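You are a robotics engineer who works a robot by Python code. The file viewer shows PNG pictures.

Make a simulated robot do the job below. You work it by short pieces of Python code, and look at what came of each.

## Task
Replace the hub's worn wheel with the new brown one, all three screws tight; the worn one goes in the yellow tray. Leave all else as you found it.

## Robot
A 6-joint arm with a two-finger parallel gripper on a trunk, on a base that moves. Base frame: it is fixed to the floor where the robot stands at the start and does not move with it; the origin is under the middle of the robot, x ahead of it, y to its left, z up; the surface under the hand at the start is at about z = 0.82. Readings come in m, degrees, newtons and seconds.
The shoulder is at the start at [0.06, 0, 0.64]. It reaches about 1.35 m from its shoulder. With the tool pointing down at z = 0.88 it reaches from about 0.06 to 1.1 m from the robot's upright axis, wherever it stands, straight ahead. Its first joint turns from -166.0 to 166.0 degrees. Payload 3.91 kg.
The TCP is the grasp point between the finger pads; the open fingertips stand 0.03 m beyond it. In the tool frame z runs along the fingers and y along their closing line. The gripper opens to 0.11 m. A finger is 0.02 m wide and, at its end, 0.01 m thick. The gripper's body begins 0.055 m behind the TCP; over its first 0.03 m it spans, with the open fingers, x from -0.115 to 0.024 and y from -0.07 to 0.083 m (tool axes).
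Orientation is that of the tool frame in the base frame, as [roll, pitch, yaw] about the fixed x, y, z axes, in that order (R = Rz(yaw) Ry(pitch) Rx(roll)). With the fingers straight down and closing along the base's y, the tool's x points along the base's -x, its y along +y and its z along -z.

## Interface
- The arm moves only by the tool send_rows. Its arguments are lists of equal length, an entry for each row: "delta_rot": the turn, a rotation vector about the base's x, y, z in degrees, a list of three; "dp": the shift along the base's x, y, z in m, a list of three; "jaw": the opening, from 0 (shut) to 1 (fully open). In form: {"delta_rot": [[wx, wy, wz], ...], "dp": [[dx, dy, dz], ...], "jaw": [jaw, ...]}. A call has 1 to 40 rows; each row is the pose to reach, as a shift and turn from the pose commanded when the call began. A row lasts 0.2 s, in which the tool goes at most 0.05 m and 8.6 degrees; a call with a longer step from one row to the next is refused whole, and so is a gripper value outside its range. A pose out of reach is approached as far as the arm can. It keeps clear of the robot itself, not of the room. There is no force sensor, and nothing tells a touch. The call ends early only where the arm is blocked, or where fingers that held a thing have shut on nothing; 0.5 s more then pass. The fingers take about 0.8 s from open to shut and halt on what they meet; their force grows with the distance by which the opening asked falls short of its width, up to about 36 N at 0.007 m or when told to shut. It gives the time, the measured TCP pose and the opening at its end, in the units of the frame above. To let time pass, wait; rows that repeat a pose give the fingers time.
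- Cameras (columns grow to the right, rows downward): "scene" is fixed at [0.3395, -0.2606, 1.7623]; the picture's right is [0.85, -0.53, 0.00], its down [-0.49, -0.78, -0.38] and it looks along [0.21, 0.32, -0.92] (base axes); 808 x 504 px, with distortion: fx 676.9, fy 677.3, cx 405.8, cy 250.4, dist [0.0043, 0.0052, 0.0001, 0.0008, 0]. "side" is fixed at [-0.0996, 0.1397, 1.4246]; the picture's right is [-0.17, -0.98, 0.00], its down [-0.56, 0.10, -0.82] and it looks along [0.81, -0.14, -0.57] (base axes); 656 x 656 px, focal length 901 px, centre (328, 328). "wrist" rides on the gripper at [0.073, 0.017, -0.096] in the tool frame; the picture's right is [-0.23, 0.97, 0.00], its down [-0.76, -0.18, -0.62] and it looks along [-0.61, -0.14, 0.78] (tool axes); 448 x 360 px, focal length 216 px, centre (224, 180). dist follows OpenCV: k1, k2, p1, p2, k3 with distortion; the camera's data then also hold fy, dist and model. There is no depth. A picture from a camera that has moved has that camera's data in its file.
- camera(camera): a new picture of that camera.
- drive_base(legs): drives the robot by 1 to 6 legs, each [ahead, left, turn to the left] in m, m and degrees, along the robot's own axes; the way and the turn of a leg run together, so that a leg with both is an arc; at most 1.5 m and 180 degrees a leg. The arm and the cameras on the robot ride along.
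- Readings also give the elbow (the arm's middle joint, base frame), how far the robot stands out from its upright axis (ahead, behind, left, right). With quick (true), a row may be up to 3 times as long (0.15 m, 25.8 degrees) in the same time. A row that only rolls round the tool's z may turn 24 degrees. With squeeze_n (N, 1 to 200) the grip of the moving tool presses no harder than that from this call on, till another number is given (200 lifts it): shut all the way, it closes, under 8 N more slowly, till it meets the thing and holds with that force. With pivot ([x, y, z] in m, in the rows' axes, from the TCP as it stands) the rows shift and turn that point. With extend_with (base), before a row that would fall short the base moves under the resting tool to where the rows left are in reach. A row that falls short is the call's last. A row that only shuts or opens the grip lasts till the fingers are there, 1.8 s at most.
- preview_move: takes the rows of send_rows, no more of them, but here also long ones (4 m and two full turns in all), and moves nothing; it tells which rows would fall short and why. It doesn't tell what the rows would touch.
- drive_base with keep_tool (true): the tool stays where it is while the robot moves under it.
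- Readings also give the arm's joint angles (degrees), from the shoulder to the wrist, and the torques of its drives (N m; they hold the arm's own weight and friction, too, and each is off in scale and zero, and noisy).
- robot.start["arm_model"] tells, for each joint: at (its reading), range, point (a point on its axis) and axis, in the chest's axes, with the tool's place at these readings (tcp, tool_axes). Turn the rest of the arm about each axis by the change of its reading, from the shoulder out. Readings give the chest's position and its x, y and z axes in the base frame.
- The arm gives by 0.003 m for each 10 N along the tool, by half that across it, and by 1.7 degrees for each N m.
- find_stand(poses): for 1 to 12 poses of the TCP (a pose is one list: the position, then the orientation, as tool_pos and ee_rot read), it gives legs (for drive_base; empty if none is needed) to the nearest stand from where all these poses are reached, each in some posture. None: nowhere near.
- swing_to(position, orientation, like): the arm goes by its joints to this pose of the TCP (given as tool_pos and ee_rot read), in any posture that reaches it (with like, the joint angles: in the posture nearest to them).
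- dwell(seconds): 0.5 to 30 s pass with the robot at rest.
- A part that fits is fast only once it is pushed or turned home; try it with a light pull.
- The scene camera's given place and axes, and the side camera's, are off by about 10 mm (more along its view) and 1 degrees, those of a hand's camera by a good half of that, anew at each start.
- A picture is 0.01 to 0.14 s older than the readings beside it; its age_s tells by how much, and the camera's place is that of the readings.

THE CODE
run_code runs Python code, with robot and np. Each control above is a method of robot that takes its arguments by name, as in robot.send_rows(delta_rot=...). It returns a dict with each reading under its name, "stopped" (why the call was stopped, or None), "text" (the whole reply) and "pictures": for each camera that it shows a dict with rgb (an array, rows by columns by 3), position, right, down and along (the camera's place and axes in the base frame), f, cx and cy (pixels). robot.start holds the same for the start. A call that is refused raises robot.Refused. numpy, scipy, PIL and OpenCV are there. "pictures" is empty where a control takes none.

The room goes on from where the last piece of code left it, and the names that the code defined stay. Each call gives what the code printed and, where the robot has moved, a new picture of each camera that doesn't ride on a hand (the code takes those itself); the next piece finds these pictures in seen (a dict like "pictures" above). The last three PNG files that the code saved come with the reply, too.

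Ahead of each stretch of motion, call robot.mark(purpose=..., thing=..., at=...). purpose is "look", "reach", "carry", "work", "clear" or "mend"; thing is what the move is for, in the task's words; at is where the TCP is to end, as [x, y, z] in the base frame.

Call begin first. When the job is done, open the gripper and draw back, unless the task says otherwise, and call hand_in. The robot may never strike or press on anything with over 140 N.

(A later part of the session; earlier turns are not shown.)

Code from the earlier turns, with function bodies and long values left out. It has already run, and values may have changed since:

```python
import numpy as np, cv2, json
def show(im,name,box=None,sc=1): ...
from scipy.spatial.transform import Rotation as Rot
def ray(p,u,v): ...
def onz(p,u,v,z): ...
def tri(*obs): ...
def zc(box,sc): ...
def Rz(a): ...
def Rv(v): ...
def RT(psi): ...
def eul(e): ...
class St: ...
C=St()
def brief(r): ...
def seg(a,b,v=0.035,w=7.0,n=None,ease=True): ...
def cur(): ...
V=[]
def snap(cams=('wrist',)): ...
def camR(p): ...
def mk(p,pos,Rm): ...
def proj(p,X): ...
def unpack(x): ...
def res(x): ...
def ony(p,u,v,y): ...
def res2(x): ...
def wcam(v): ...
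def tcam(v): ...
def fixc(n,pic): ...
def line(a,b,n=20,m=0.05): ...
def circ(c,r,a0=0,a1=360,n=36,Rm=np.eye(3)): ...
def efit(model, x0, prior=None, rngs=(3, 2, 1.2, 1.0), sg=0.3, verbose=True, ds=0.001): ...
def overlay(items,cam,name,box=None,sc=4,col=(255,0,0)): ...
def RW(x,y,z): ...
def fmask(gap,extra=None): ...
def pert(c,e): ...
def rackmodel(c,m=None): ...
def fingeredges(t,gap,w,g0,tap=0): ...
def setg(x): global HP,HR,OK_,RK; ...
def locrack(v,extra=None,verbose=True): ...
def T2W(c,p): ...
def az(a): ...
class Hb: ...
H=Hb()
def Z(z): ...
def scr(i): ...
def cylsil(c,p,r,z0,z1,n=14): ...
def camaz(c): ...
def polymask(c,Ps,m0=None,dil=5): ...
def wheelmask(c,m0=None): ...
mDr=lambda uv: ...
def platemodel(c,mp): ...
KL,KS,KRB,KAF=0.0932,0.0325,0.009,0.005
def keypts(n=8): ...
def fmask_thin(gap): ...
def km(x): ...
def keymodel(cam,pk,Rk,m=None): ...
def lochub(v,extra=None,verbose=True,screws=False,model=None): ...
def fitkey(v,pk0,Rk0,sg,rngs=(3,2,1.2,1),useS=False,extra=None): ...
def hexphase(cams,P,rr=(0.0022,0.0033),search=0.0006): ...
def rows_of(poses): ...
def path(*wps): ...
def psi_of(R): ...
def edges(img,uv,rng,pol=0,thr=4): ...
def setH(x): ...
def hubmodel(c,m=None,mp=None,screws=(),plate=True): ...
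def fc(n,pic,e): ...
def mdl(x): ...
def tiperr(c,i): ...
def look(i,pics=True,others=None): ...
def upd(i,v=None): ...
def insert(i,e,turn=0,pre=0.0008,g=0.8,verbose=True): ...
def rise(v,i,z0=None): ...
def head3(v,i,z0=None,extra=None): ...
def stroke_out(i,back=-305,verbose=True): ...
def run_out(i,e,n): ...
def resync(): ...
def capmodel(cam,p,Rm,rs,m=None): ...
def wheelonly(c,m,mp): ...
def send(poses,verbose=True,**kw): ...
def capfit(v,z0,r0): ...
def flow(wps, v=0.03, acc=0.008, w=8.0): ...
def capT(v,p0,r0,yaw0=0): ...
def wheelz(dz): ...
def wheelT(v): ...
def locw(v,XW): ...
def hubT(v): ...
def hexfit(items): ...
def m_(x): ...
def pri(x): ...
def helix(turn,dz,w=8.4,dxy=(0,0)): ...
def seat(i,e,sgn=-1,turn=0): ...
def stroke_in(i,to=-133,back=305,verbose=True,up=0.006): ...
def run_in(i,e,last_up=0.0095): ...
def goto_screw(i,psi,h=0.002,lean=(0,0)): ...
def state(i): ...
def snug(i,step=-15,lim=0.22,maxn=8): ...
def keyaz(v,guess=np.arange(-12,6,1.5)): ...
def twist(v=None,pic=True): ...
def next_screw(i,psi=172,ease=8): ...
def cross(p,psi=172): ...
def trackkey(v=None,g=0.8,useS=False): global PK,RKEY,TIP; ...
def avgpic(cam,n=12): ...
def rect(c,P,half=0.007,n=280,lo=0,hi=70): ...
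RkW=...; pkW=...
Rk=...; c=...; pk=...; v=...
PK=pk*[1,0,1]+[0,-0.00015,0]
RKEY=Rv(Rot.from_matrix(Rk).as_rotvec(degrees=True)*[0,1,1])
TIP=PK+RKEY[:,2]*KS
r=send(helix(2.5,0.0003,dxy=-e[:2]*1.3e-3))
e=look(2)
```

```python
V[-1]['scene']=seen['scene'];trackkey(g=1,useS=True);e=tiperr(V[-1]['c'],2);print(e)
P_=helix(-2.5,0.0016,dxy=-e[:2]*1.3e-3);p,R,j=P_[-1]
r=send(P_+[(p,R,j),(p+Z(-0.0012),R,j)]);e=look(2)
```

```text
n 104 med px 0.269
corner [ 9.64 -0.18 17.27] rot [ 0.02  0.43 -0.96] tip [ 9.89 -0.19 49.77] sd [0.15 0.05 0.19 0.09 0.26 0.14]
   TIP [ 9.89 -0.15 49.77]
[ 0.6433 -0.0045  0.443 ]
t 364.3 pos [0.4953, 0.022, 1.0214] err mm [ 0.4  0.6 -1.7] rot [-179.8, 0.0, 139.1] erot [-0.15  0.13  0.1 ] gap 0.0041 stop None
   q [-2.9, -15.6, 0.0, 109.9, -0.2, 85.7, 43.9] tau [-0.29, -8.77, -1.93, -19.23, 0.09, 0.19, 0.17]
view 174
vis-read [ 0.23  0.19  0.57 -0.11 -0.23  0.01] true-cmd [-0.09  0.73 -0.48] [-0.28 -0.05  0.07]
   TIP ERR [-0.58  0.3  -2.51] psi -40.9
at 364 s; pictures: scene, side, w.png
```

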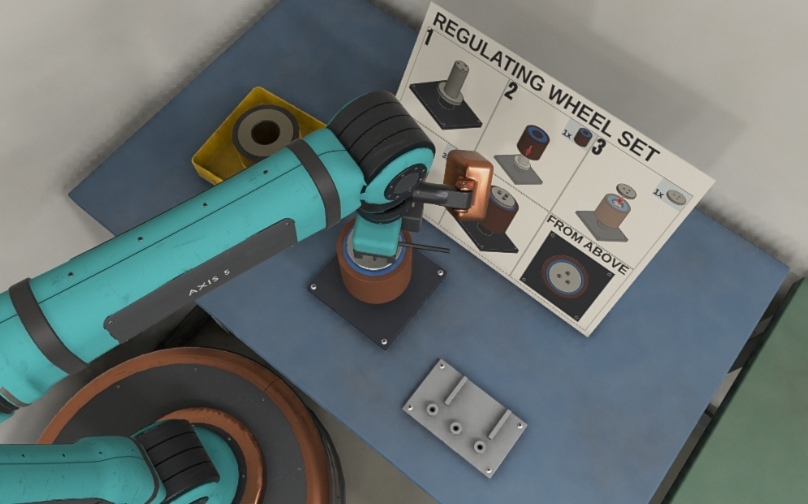

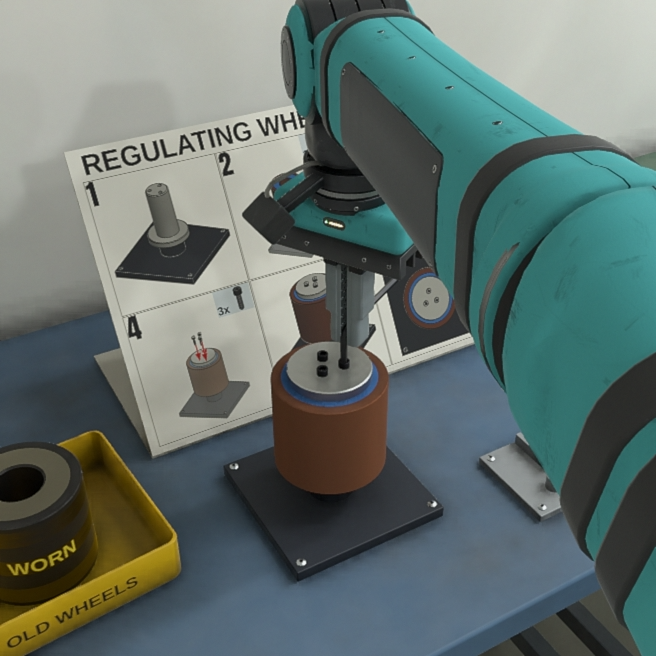

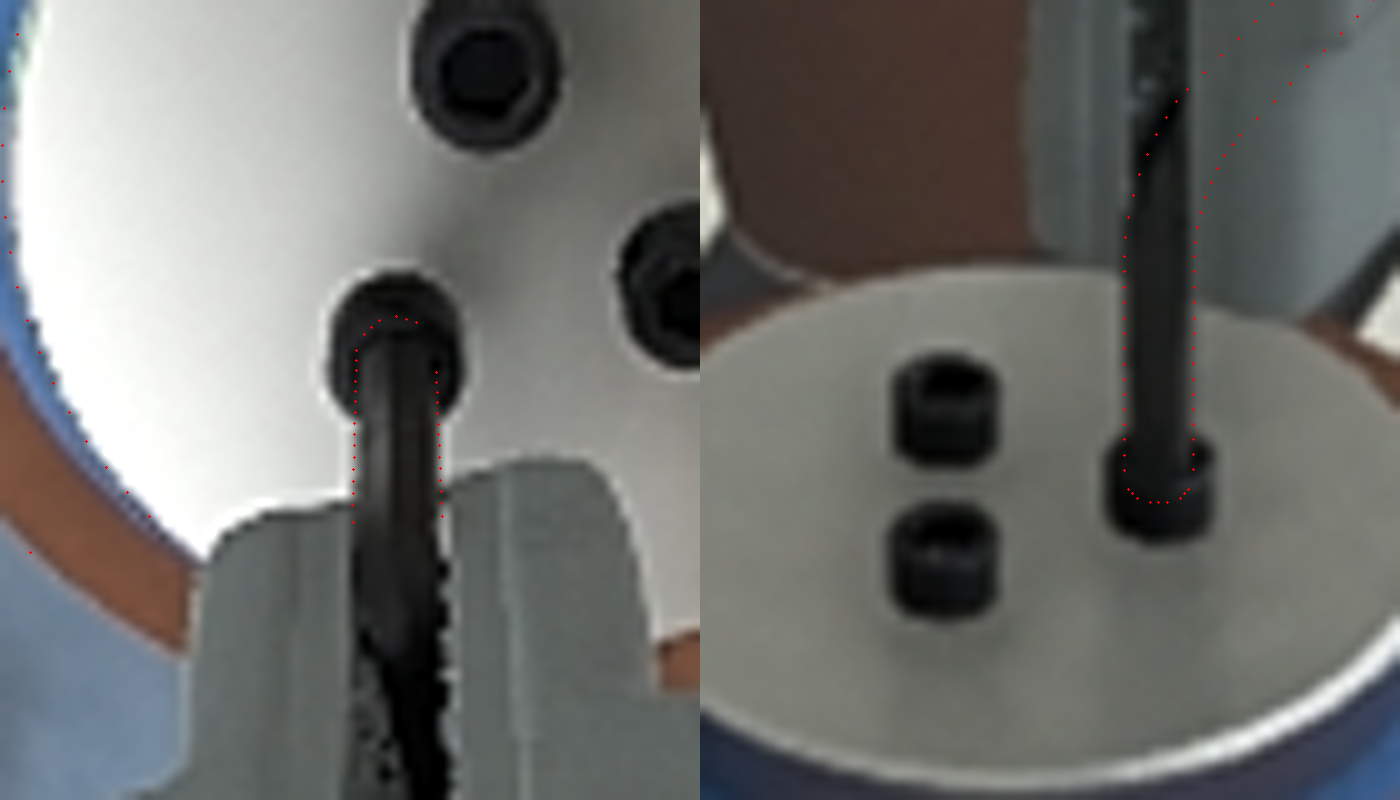

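```python
PK=PK+[-0.0004,0,0.0003];TIP=PK+RKEY[:,2]*KS
r=send(helix(-20,-0.0007,w=5));e=state(2);tw=twist()
```

```text
t 365.5 pos [0.4925, 0.0194, 1.0208] err mm [ 0.1  0.1 -1.6] rot [-179.7, 0.0, 119.5] erot [-0.15  0.26  0.5 ] gap 0.0044 stop None
   q [-2.7, -15.8, 0.0, 110.1, -0.2, 85.9, 63.1] tau [0.32, -9.86, -1.94, -18.71, 0.62, 0.62, 0.52]
view 175
vis-read [ 0.22  0.16  0.92 -0.14 -0.19  0.06] true-cmd [0.01 0.66 0.26] [-0.31  0.09  0.62]
   TIP ERR [-0.38 -0.1  -2.76] psi -60.4
   psi cmd -61.0 rise [-0.03  0.02] tau6 0.52 gap 0.0044
   twist [ 0.03 -0.06 -3.48] ['n', '102', 'med', 'px', '0.181'] KEY PSI -56.9
at 366 s; pictures: scene, side, w.png
```

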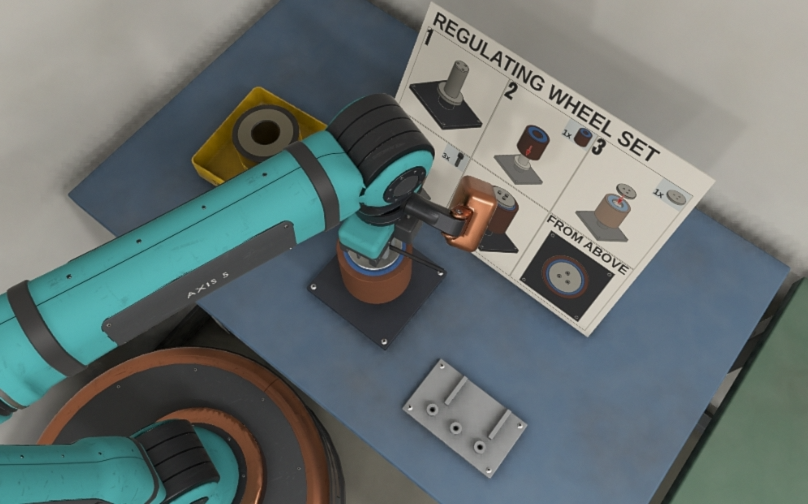

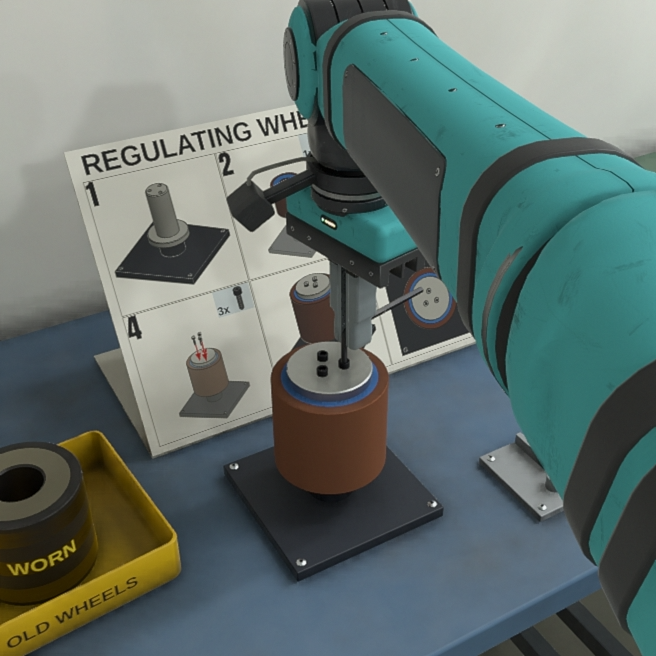

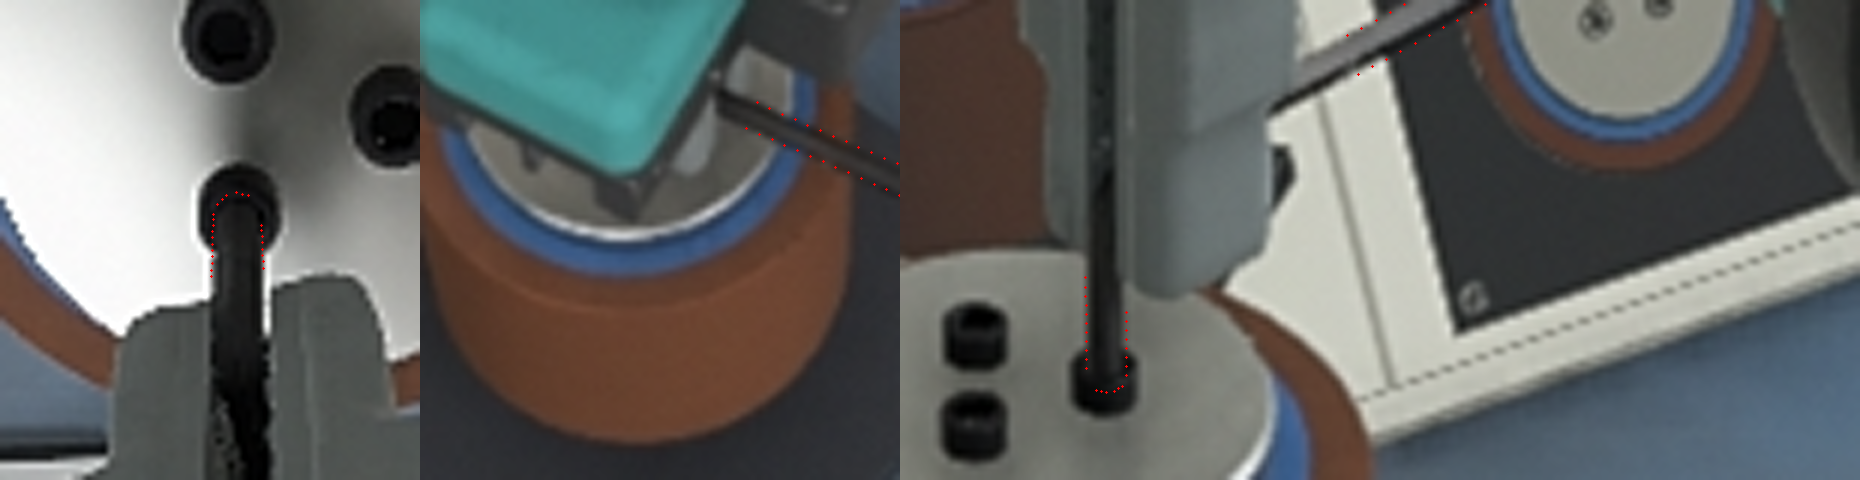

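```python
r=send(helix(-12,0,w=4));e=state(2);tw=twist()
```

```text
t 366.5 pos [0.4904, 0.0184, 1.0214] err mm [-0.2 -0.1 -1. ] rot [-179.7, -0.1, 107.8] erot [0.01 0.32 0.8 ] gap 0.0045 stop None
   q [-2.5, -16.0, 0.0, 110.2, -0.1, 86.0, 74.7] tau [0.03, -8.17, -2.07, -17.4, 0.28, 0.81, 0.61]
view 176
vis-read [ 0.58  0.93  1.1  -0.07 -0.15 -0.03] true-cmd [0.03 0.4  0.27] [-0.08  0.19  0.77]
   TIP ERR [-0.49 -0.15 -2.72] psi -72.2
   psi cmd -73.0 rise [-0.1   0.05] tau6 0.61 gap 0.0045
   twist [ 0.1  -0.77 -3.13] ['n', '113', 'med', 'px', '0.12'] KEY PSI -69.1
at 367 s; pictures: scene, side, w.png
```

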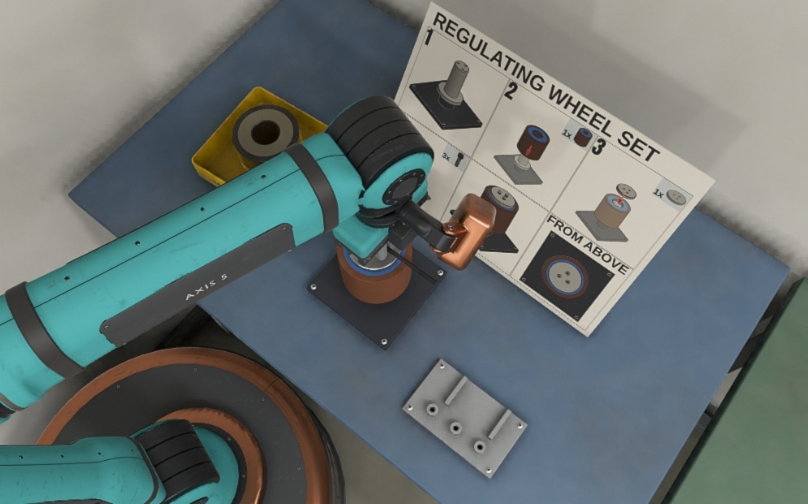

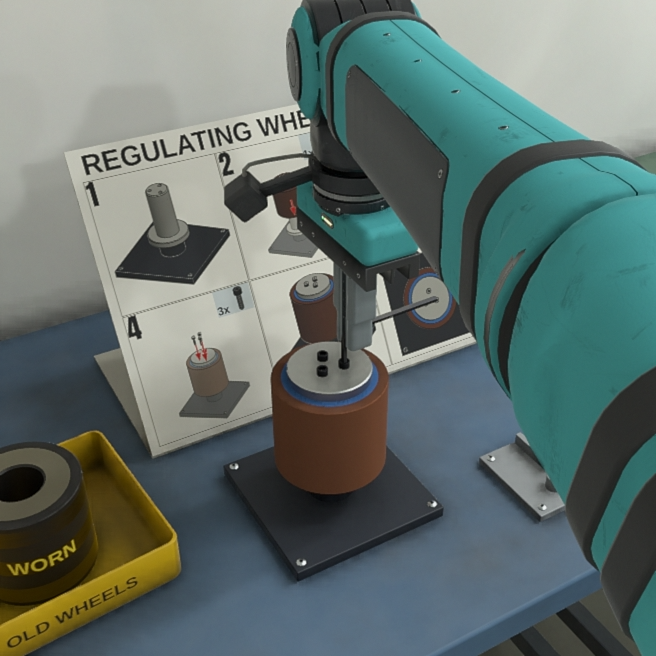

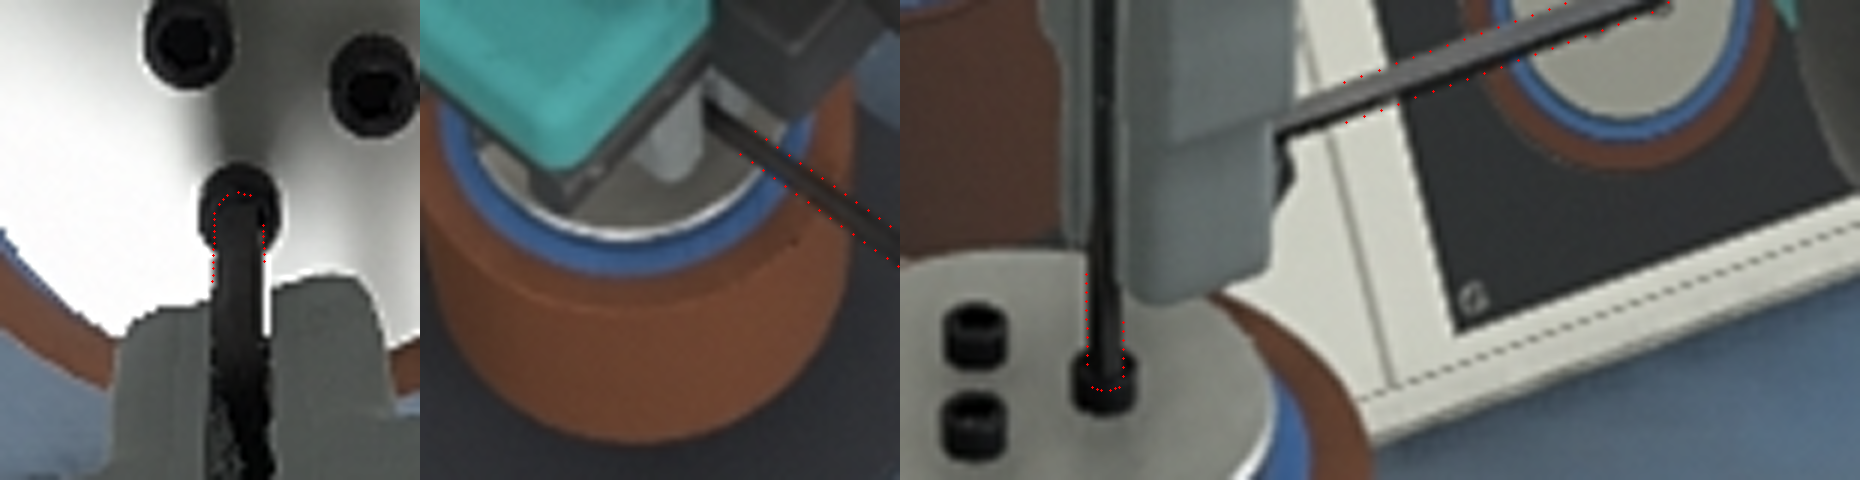

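```python
r=send(helix(-12,0,w=4));e=state(2);tw=twist()
```

```text
t 367.5 pos [0.4891, 0.0195, 1.0217] err mm [ 0.5  1.4 -0.7] rot [-179.7, 0.1, 96.2] erot [-0.13  0.29  1.2 ] gap 0.0051 stop None
   q [-2.5, -16.2, 0.0, 110.4, -0.2, 85.9, 86.4] tau [-0.72, -7.89, -2.1, -17.2, 0.87, 0.28, 0.76]
view 177
vis-read [ 0.43 -0.77  0.48 -0.06 -0.14 -0.07] true-cmd [0.39 0.45 0.17] [-0.18  0.17  1.18]
   TIP ERR [-0.19 -0.18 -2.84] psi -83.8
   psi cmd -85.0 rise [-0.05  0.  ] tau6 0.76 gap 0.0051
   twist [ 0.15 -0.54 -4.3 ] ['n', '126', 'med', 'px', '0.116'] KEY PSI -79.5
at 368 s; pictures: scene, side, w.png
```

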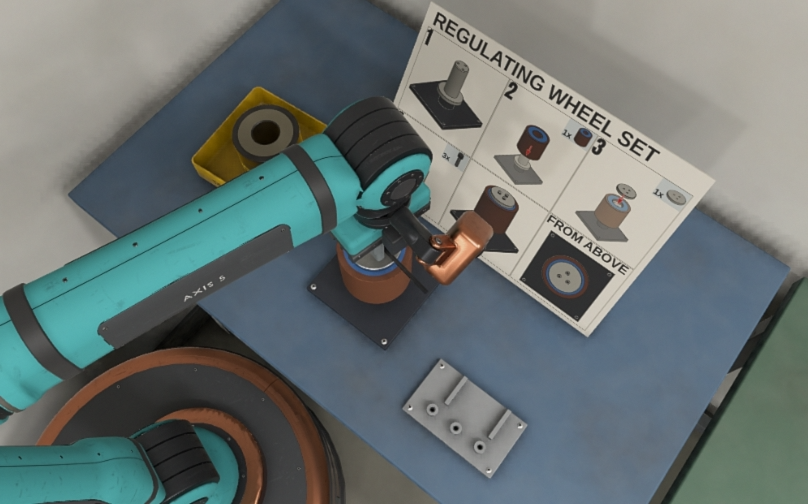

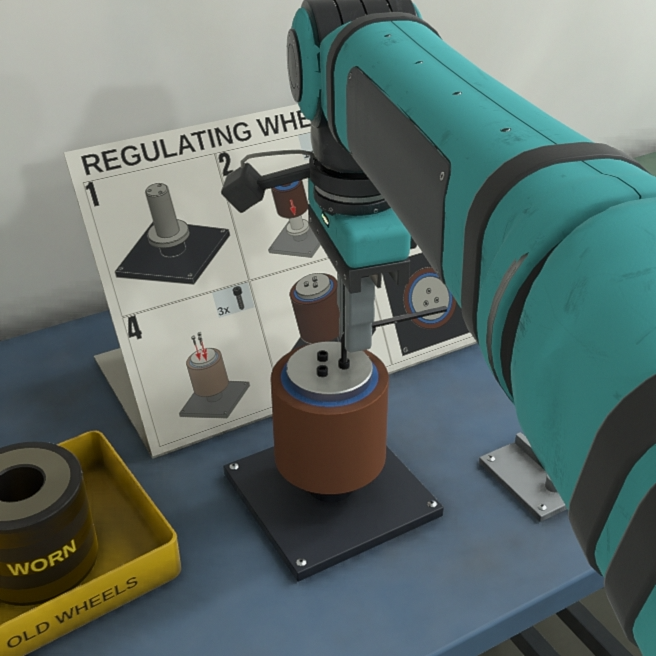

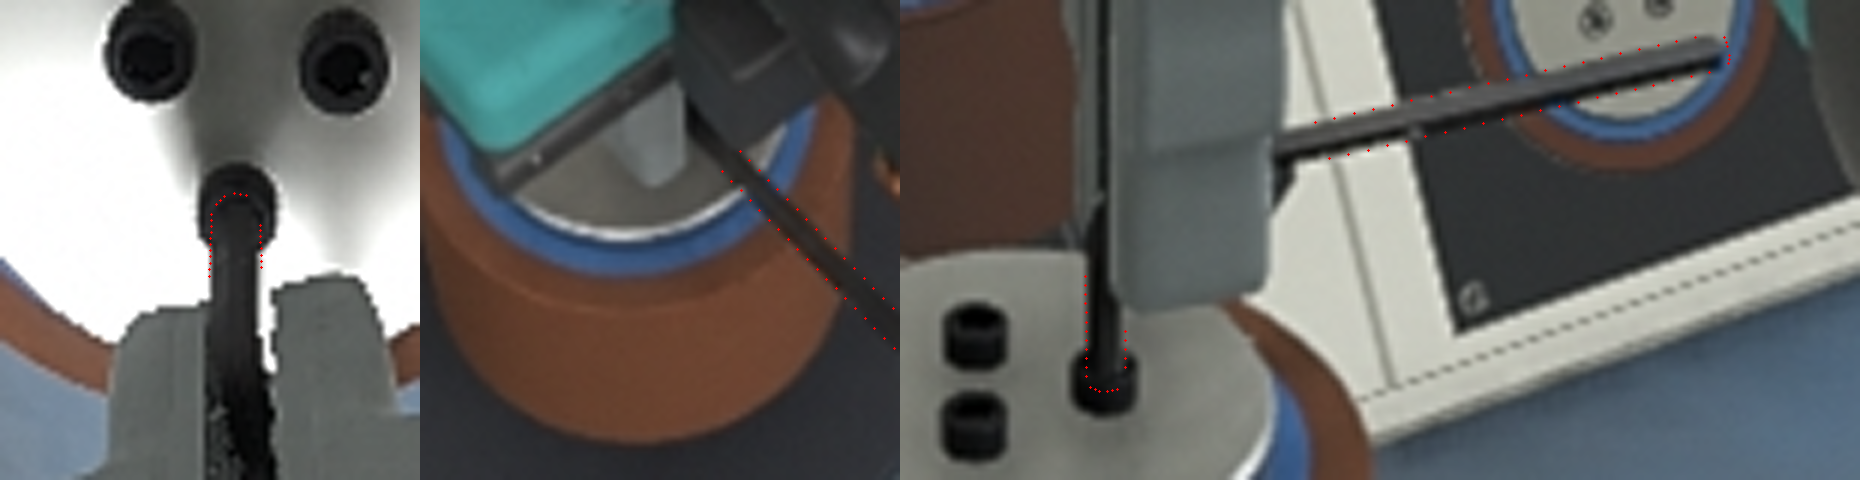

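```python
r=send(helix(-8,0,w=4));e=state(2);tw=twist()
```

```text
t 368.3 pos [0.4875, 0.0189, 1.0219] err mm [ 0.2  0.8 -0.5] rot [-179.7, 0.3, 88.5] erot [-0.29  0.31  1.5 ] gap 0.006 stop None
   q [-2.6, -16.2, 0.0, 110.4, -0.3, 86.0, 94.2] tau [0.68, -6.59, -1.99, -17.98, 0.45, -0.08, 0.8]
view 178
vis-read [ 1.18 -0.86  0.56  0.04 -0.04 -0.09] true-cmd [0.88 0.45 0.21] [-0.22  0.31  1.35]
   TIP ERR [ 0.16 -0.18 -2.81] psi -91.6
   psi cmd -93.0 rise [-0.05  0.02] tau6 0.8 gap 0.006
   twist [ 0.34 -0.22 -6.55] ['n', '123', 'med', 'px', '0.117'] KEY PSI -85.1
at 368 s; pictures: scene, side, w.png
```

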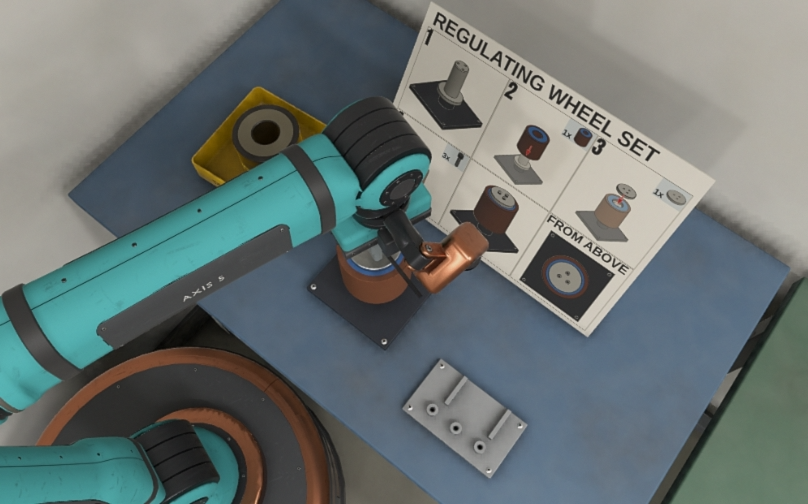

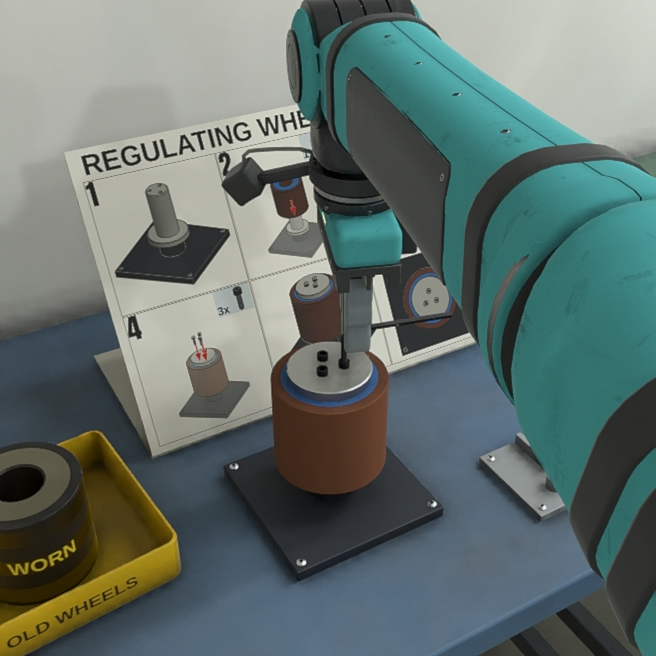

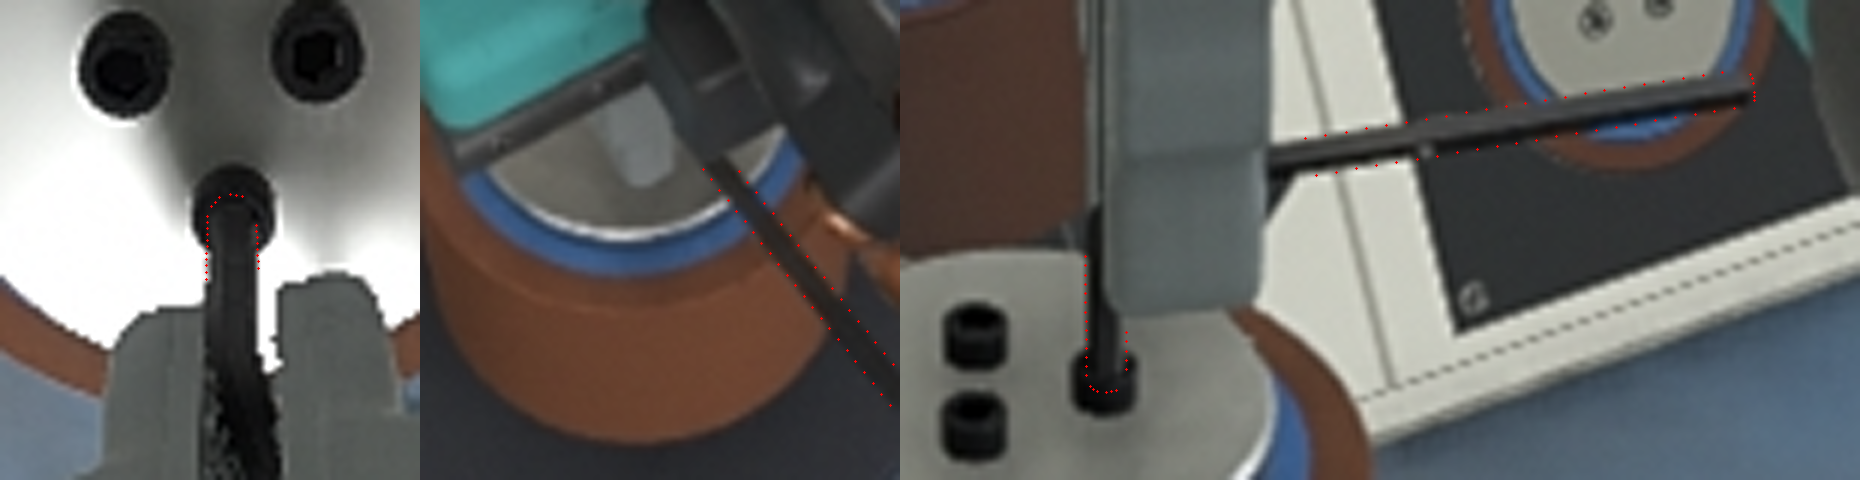

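```python
def hop(i0,i,psi,ease):
    tg=scr(i)+Z(H.zt+H.hh+0.0025)-RT(psi)@TIP
    robot.mark(purpose='carry',thing='hex key to the next screw',at=list(tg))
    P_=helix(ease,0,w=6.5);p,R,j=P_[-1]
    r=send(P_+[(p+Z(0.003),R,j),(p+Z(0.007),R,j)]);e=state(i0);trackkey(g=0.8,useS=False)
    if e[2]<1.5 or r['stopped'] or r['finger_gap']<0.003: print('CHECK');return None
    p=scr(i)+Z(H.zt+H.hh+0.0025)-RT(psi)@TIP-np.array([0.0,0.0006,-0.0005])
    r=send(path(dict(p=p,turn=psi-psi_of(C.R))))
    e=look(i);V[-1]['scene']=robot.camera(camera='scene')['pictures']['scene'];trackkey(g=0.8,useS=True)
    e=tiperr(V[-1]['c'],i);print(e);return e
e=hop(2,0,-44,12)
print([hexfit([(V[k]['c'],scr(i)+Z(H.zt+H.hh)) for k in range(171,180)]) for i in (0,1)])
```

```text
t 369.6 pos [0.491, 0.0173, 1.0283] err mm [ 1.7 -0.9 -1.1] rot [-180.0, 0.1, 98.7] erot [-0.1  -0.02 -0.3 ] gap 0.0043 stop None
   q [-2.5, -16.1, 0.0, 109.6, -0.2, 86.4, 83.8] tau [1.29, -9.53, -2.07, -19.69, -0.29, 0.38, 0.14]
view 179
vis-read [ 0.19  1.16  0.81  0.02 -0.06 -0.07] true-cmd [ 1.08  0.78 -0.23] [-0.09  0.02 -0.36]
   TIP ERR [0.89 0.26 3.77] psi -81.4
   psi cmd -81.0 rise [-0.09  0.03] tau6 0.14 gap 0.0043
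n 87 med px 0.123
corner [ 9.5  -0.05 17.45] rot [ 0.    0.33 -2.16] tip [ 9.69 -0.05 49.95] sd [0.15 0.07 0.15 0.09 0.26 0.27]
   TIP [ 9.65 -0.15 49.97]
t 371.0 pos [0.5096, 0.0364, 1.0279] err mm [ 1.3 -0.4 -0.4] rot [-179.7, -0.1, 135.7] erot [-0.15  0.28 -0.3 ] gap 0.0043 stop None
   q [-4.9, -14.1, 0.0, 108.1, -0.1, 86.1, 49.2] tau [1.32, -11.86, -2.06, -19.68, -0.26, 0.22, 0.19]
view 180
vis-read [-0.24  1.83  0.54 -0.12 -0.26  0.08] true-cmd [ 0.63  1.88 -0.17] [-0.3   0.04 -0.23]
   TIP ERR [0.62 1.04 2.79] psi -44.2
n 121 med px 0.146
corner [ 9.6  -0.14 17.51] rot [ 0.04 -0.76 -0.57] tip [ 9.17 -0.16 50.01] sd [0.12 0.06 0.16 0.09 0.24 0.18]
   TIP [ 9.27 -0.15 50.  ]
[0.8943 0.781  2.7628]
[(20, np.float64(0.4)), (17, np.float64(1.0)), (21, np.float64(0.8)), (20, np.float64(1.0)), (21, np.float64(1.2)), (9, np.float64(0.6)), (14, np.float64(1.6)), (10, np.float64(0.8)), (4, np.float64(0.5))]
[(22, np.float64(0.5)), (25, np.float64(1.8)), (25, np.float64(1.0)), (26, np.float64(1.5)), (32, np.float64(0.7)), (20, np.float64(1.2)), (27, np.float64(1.5)), (30, np.float64(1.6)), (26, np.float64(0.7))]
[np.float64(15.92262547357158), np.float64(25.88003214740417)]
at 371 s; pictures: scene, side, w.png
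```

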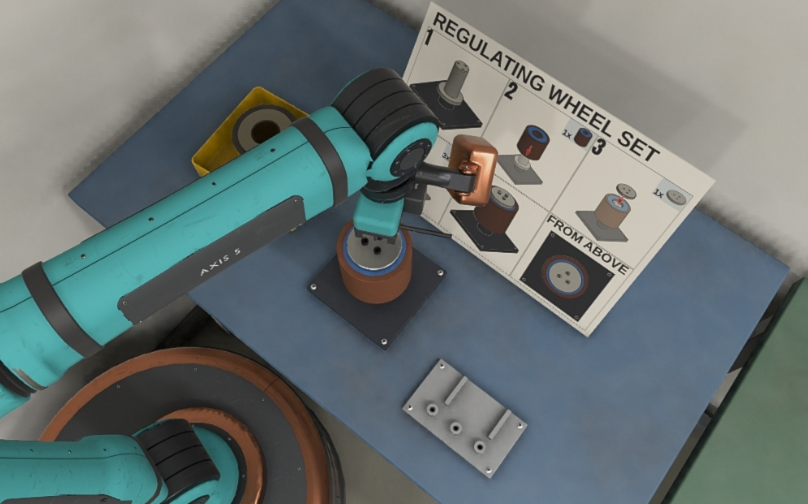

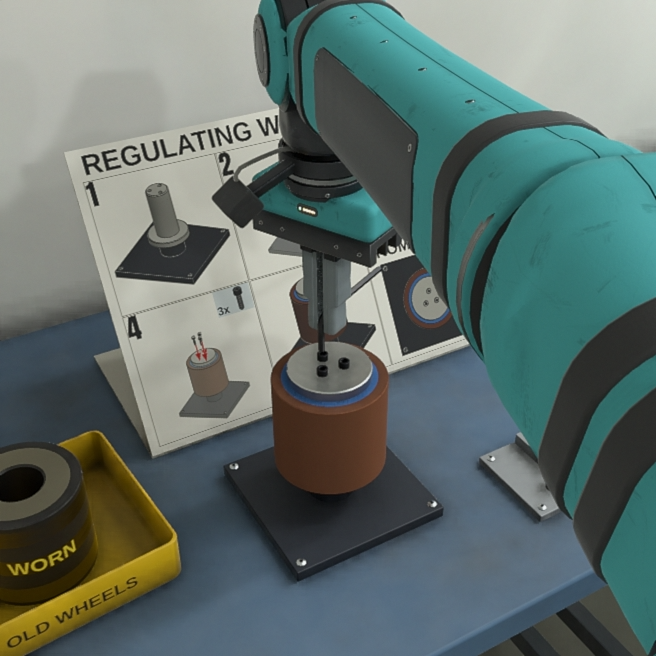

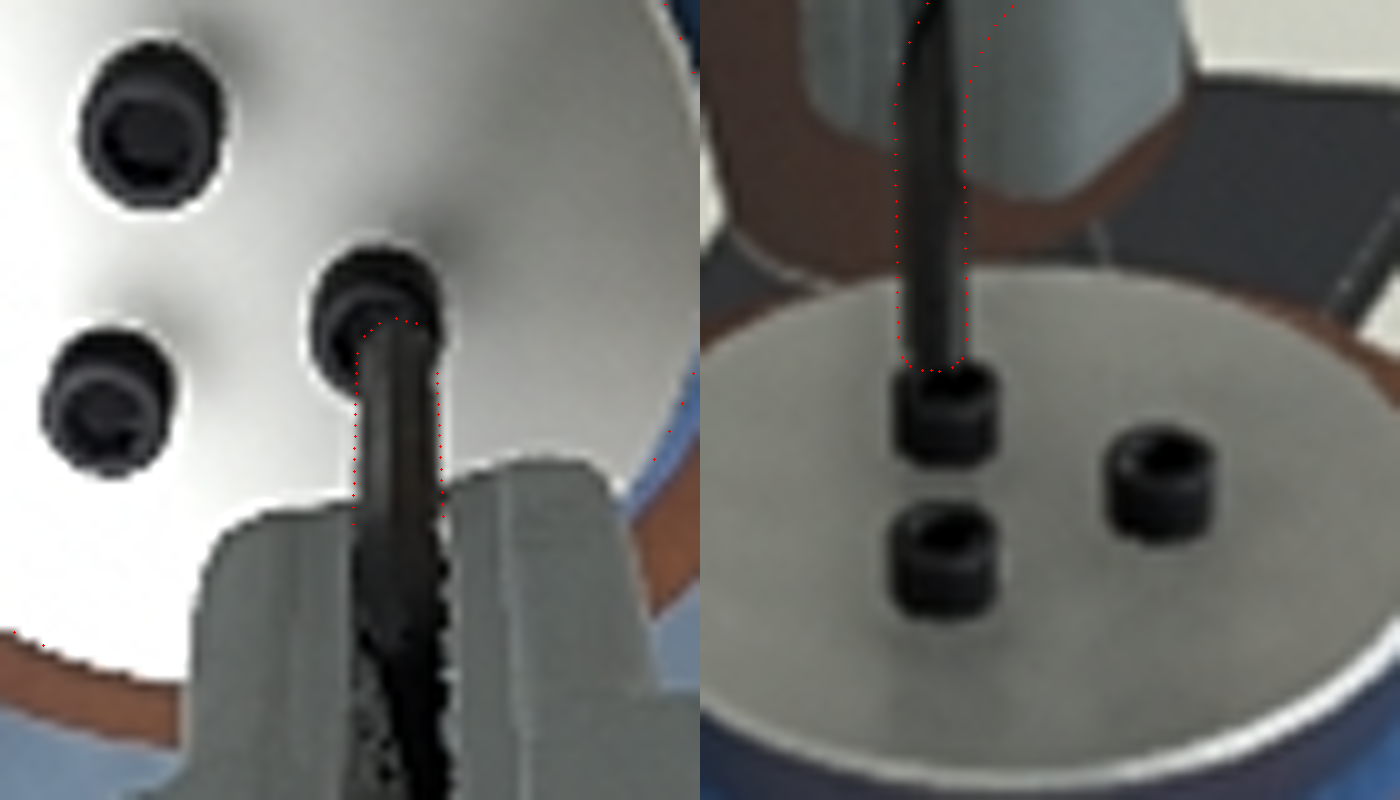

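```python
robot.mark(purpose='work',thing='first screw: final tightening with the hex key',at=list(scr(0)+Z(H.zt+H.hh-0.003)-RT(-93)@TIP))
e=insert(0,e,pre=0.0001,g=0.75)
if e[2]<-1.8:
    r=send(helix(-80-psi_of(C.R),-0.0004,w=5,dxy=0.7*(scr(0)-np.array([0.0002,0.0006,0])-C.p-C.R@TIP)[:2]));e=state(0);tw=twist()
```

```text
t 372.0 pos [0.509, 0.0364, 1.0226] err mm [1.4 0.2 0.2] rot [-179.9, -0.2, 135.7] erot [ 0.07  0.21 -0.3 ] gap 0.0043 stop None
   q [-4.6, -14.2, 0.0, 108.8, 0.1, 85.6, 48.9] tau [1.36, -10.37, -2.05, -19.44, -0.61, 0.18, 0.15]
view 181
vis-read [ 0.2   1.24  0.06 -0.18 -0.2   0.05] true-cmd [ 0.2   1.47 -0.02] [-0.1   0.06 -0.21]
   TIP ERR [-0.22 -0.04 -2.92] psi -44.2
t 374.0 pos [0.5034, 0.0336, 1.0209] err mm [ 0.7 -0.4 -1.1] rot [-179.5, 0.0, 101.1] erot [-0.09  0.49  1.1 ] gap 0.0048 stop None
   q [-4.5, -14.6, 0.0, 109.2, -0.1, 85.8, 83.4] tau [0.88, -7.71, -2.22, -18.78, 0.49, -0.49, 0.72]
view 182
vis-read [ 0.53  0.62  1.02  0.01 -0.08 -0.08] true-cmd [ 0.63  0.83 -0.01] [-0.06  0.44  1.06]
   TIP ERR [-0.18 -0.12 -3.3 ] psi -78.9
   psi cmd -80.0 rise [-0.09  0.1 ] tau6 0.72 gap 0.0048
   twist [ 0.06 -0.77 -3.44] ['n', '119', 'med', 'px', '0.132'] KEY PSI -75.5
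at 374 s; pictures: scene, side, w.png
```

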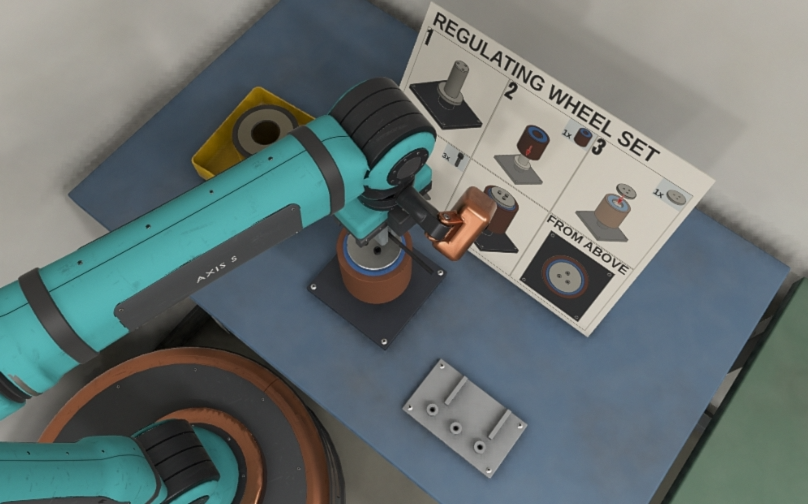

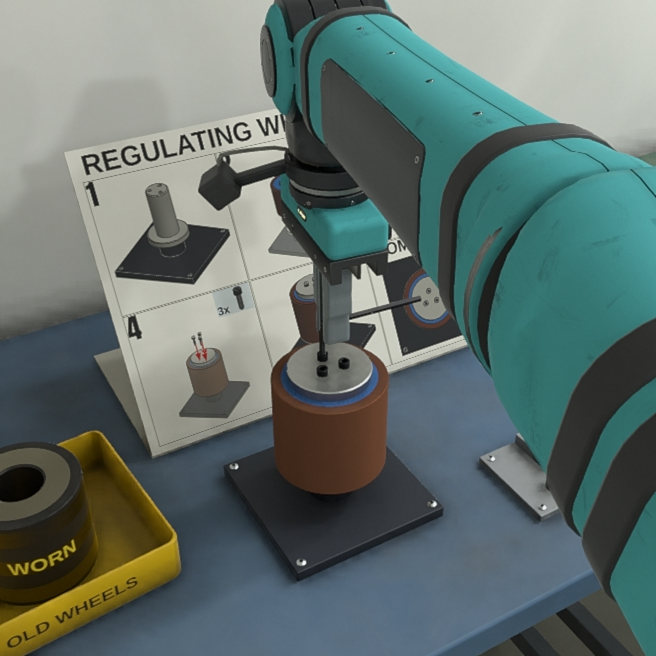

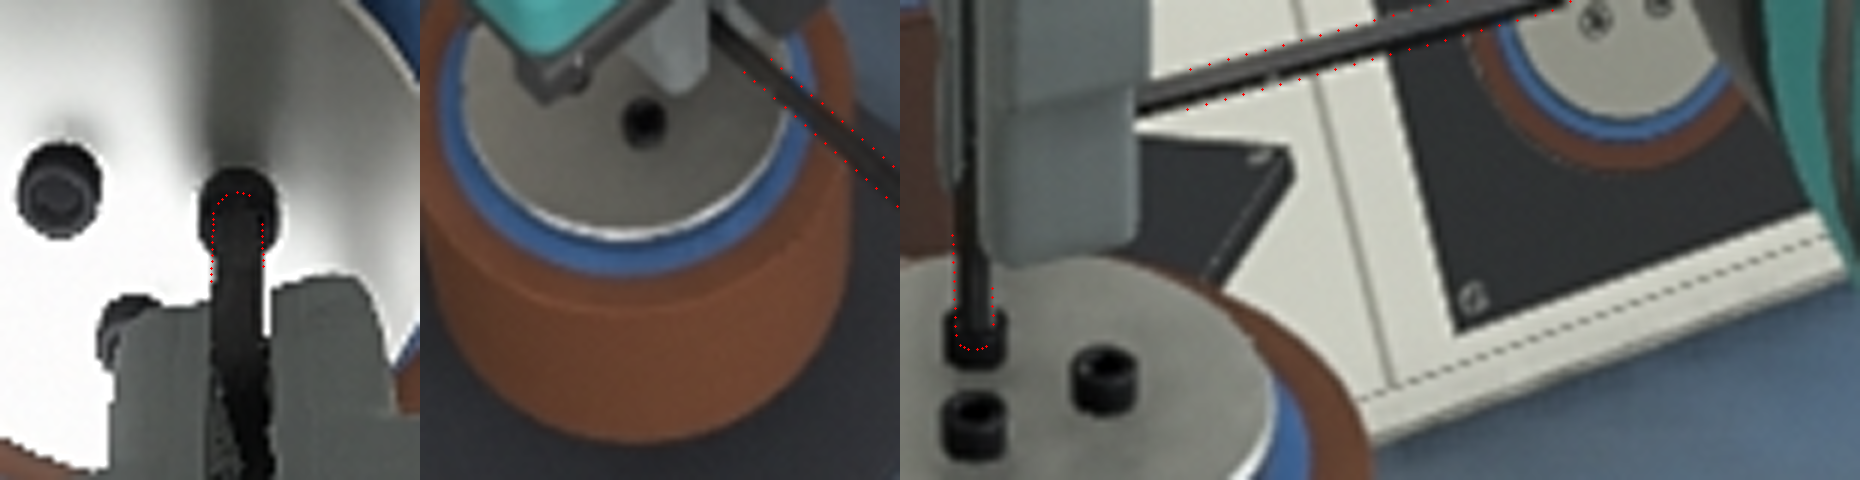

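```python
r=send(helix(-13,0,w=4.5));e=state(0);tw=twist()
if r['joint torques'][6]>0.7 and not r['stopped']:
    e=hop(0,1,-35.5,5.5-tw)
```

```text
t 375.1 pos [0.501, 0.0335, 1.0217] err mm [ 0.4 -0.4 -0.3] rot [-179.4, 0.3, 88.2] erot [-0.27  0.61  1.2 ] gap 0.0053 stop None
   q [-4.6, -14.8, 0.0, 109.3, -0.2, 85.9, 96.3] tau [-0.41, -9.44, -2.11, -17.37, 0.84, 0.7, 0.74]
view 183
vis-read [ 0.8   0.47  0.48  0.04 -0.13 -0.09] true-cmd [1.01 0.88 0.09] [-0.2   0.49  1.13]
   TIP ERR [ 0.14 -0.14 -3.24] psi -91.9
   psi cmd -93.0 rise [-0.11  0.08] tau6 0.74 gap 0.0053
   twist [ 0.19 -0.56 -4.98] ['n', '121', 'med', 'px', '0.124'] KEY PSI -86.9
t 376.3 pos [0.5025, 0.0351, 1.0277] err mm [ 0.2  1.1 -1.3] rot [-179.9, 0.1, 97.2] erot [-0.11  0.09 -0.28] gap 0.0041 stop None
   q [-4.4, -14.7, 0.0, 108.6, -0.1, 86.0, 87.3] tau [1.03, -10.76, -2.13, -19.12, -0.2, 0.21, 0.13]
view 184
vis-read [ 1.81 -0.    0.55  0.03 -0.09 -0.15] true-cmd [ 1.56  1.08 -0.1 ] [-0.04 -0.   -0.43]
   TIP ERR [1.37 0.21 3.6 ] psi -82.9
   psi cmd -82.5 rise [-0.2   0.11] tau6 0.13 gap 0.0041
n 90 med px 0.147
corner [ 9.31 -0.1  17.71] rot [-0.01  0.48 -1.67] tip [ 9.58 -0.1  50.2 ] sd [0.17 0.07 0.15 0.09 0.32 0.39]
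   TIP [ 9.52 -0.15 50.17]
t 377.9 pos [0.4891, 0.0426, 1.0271] err mm [ 0.6  1.  -1.4] rot [-179.8, -0.1, 144.2] erot [-0.1  0.2 -0.3] gap 0.0041 stop None
   q [-5.7, -16.0, 0.0, 109.7, -0.1, 86.4, 41.6] tau [0.91, -10.08, -2.14, -19.18, -0.28, 0.18, 0.22]
view 185
vis-read [-0.38  0.44  0.67 -0.16 -0.19  0.06] true-cmd [-0.    1.9  -0.46] [-0.28  0.   -0.24]
   TIP ERR [0.01 1.09 2.51] psi -35.7
n 94 med px 0.199
corner [ 9.49 -0.09 17.56] rot [ 0.   -0.09 -0.79] tip [ 9.44 -0.09 50.06] sd [0.15 0.06 0.17 0.09 0.21 0.11]
   TIP [ 9.46 -0.15 50.08]
[0.0656 1.0541 2.5967]
at 378 s; pictures: scene, side, w.png
```

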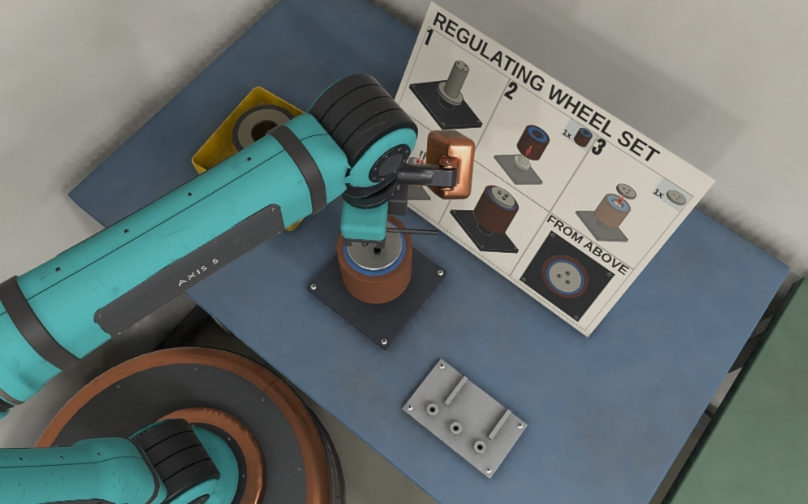

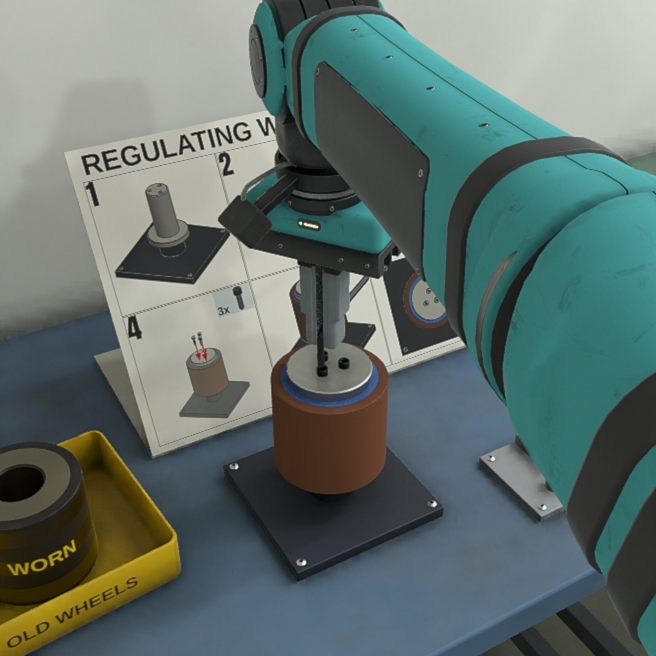

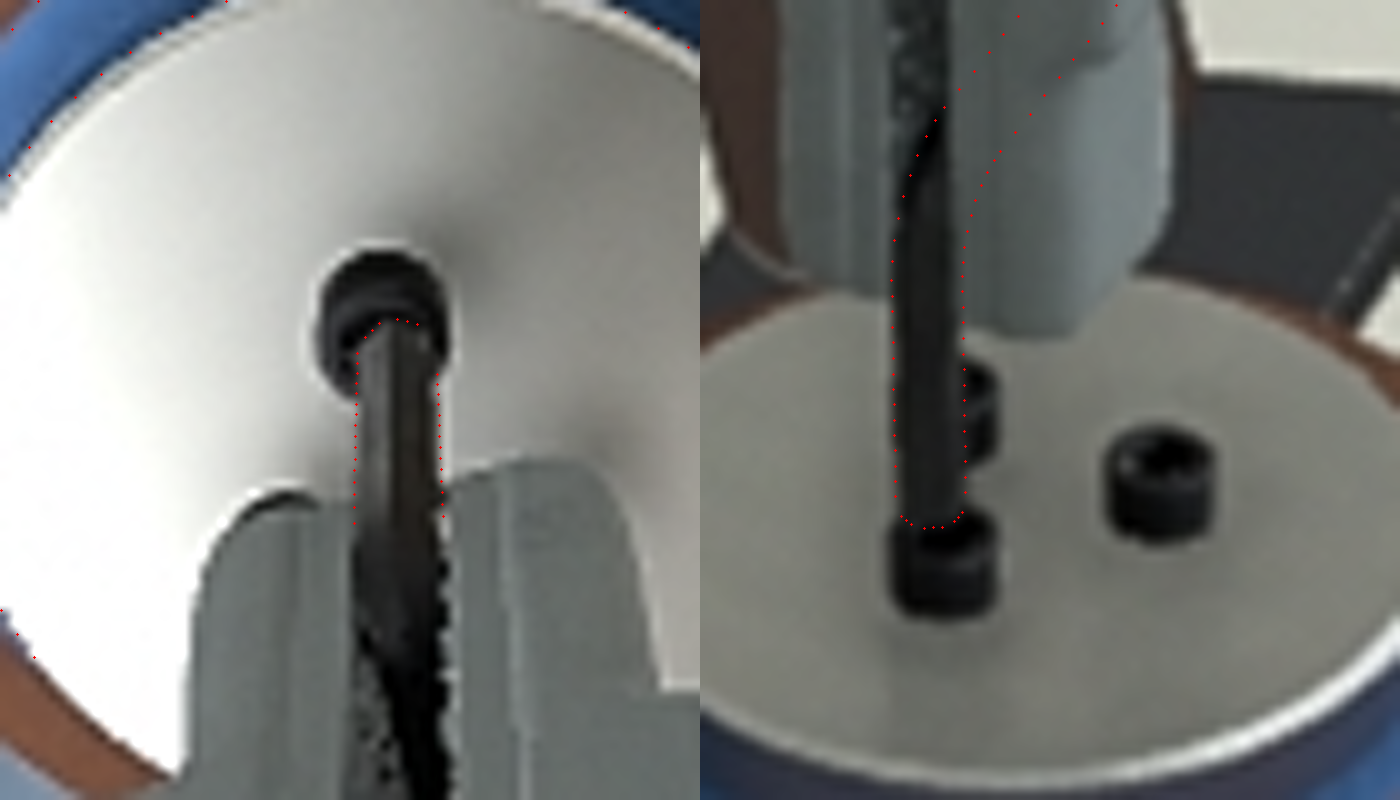

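```python
robot.mark(purpose='work',thing='second screw: final tightening with the hex key',at=list(scr(1)+Z(H.zt+H.hh-0.003)-RT(-93)@TIP))
e=insert(1,e,pre=0.0001,g=0.75)
if e[2]<-1.8:
    r=send(helix(-80-psi_of(C.R),-0.0004,w=5,dxy=0.7*(scr(1)-np.array([0.0002,0.0006,0])-C.p-C.R@TIP)[:2]));e=state(1);tw=twist()
    if tw>-5 and e[2]<-2 and not r['stopped']:
        r=send(helix(-13,0,w=4.5));e=state(1);tw=twist()
```

```text
t 378.9 pos [0.4896, 0.0423, 1.0233] err mm [1.1 1.5 0.5] rot [-179.8, -0.2, 144.2] erot [-0.05  0.28 -0.3 ] gap 0.0041 stop None
   q [-5.6, -16.0, 0.0, 110.1, 0.0, 86.2, 41.4] tau [1.2, -5.5, -1.97, -17.82, -0.23, -0.45, 0.12]
view 186
vis-read [-0.39  0.48  0.4  -0.11 -0.2   0.09] true-cmd [-0.21  1.7   1.64] [-0.16  0.11 -0.22]
   TIP ERR [-0.28  0.17 -0.98] psi -35.7
at 379 s; pictures: scene, side, w.png
```

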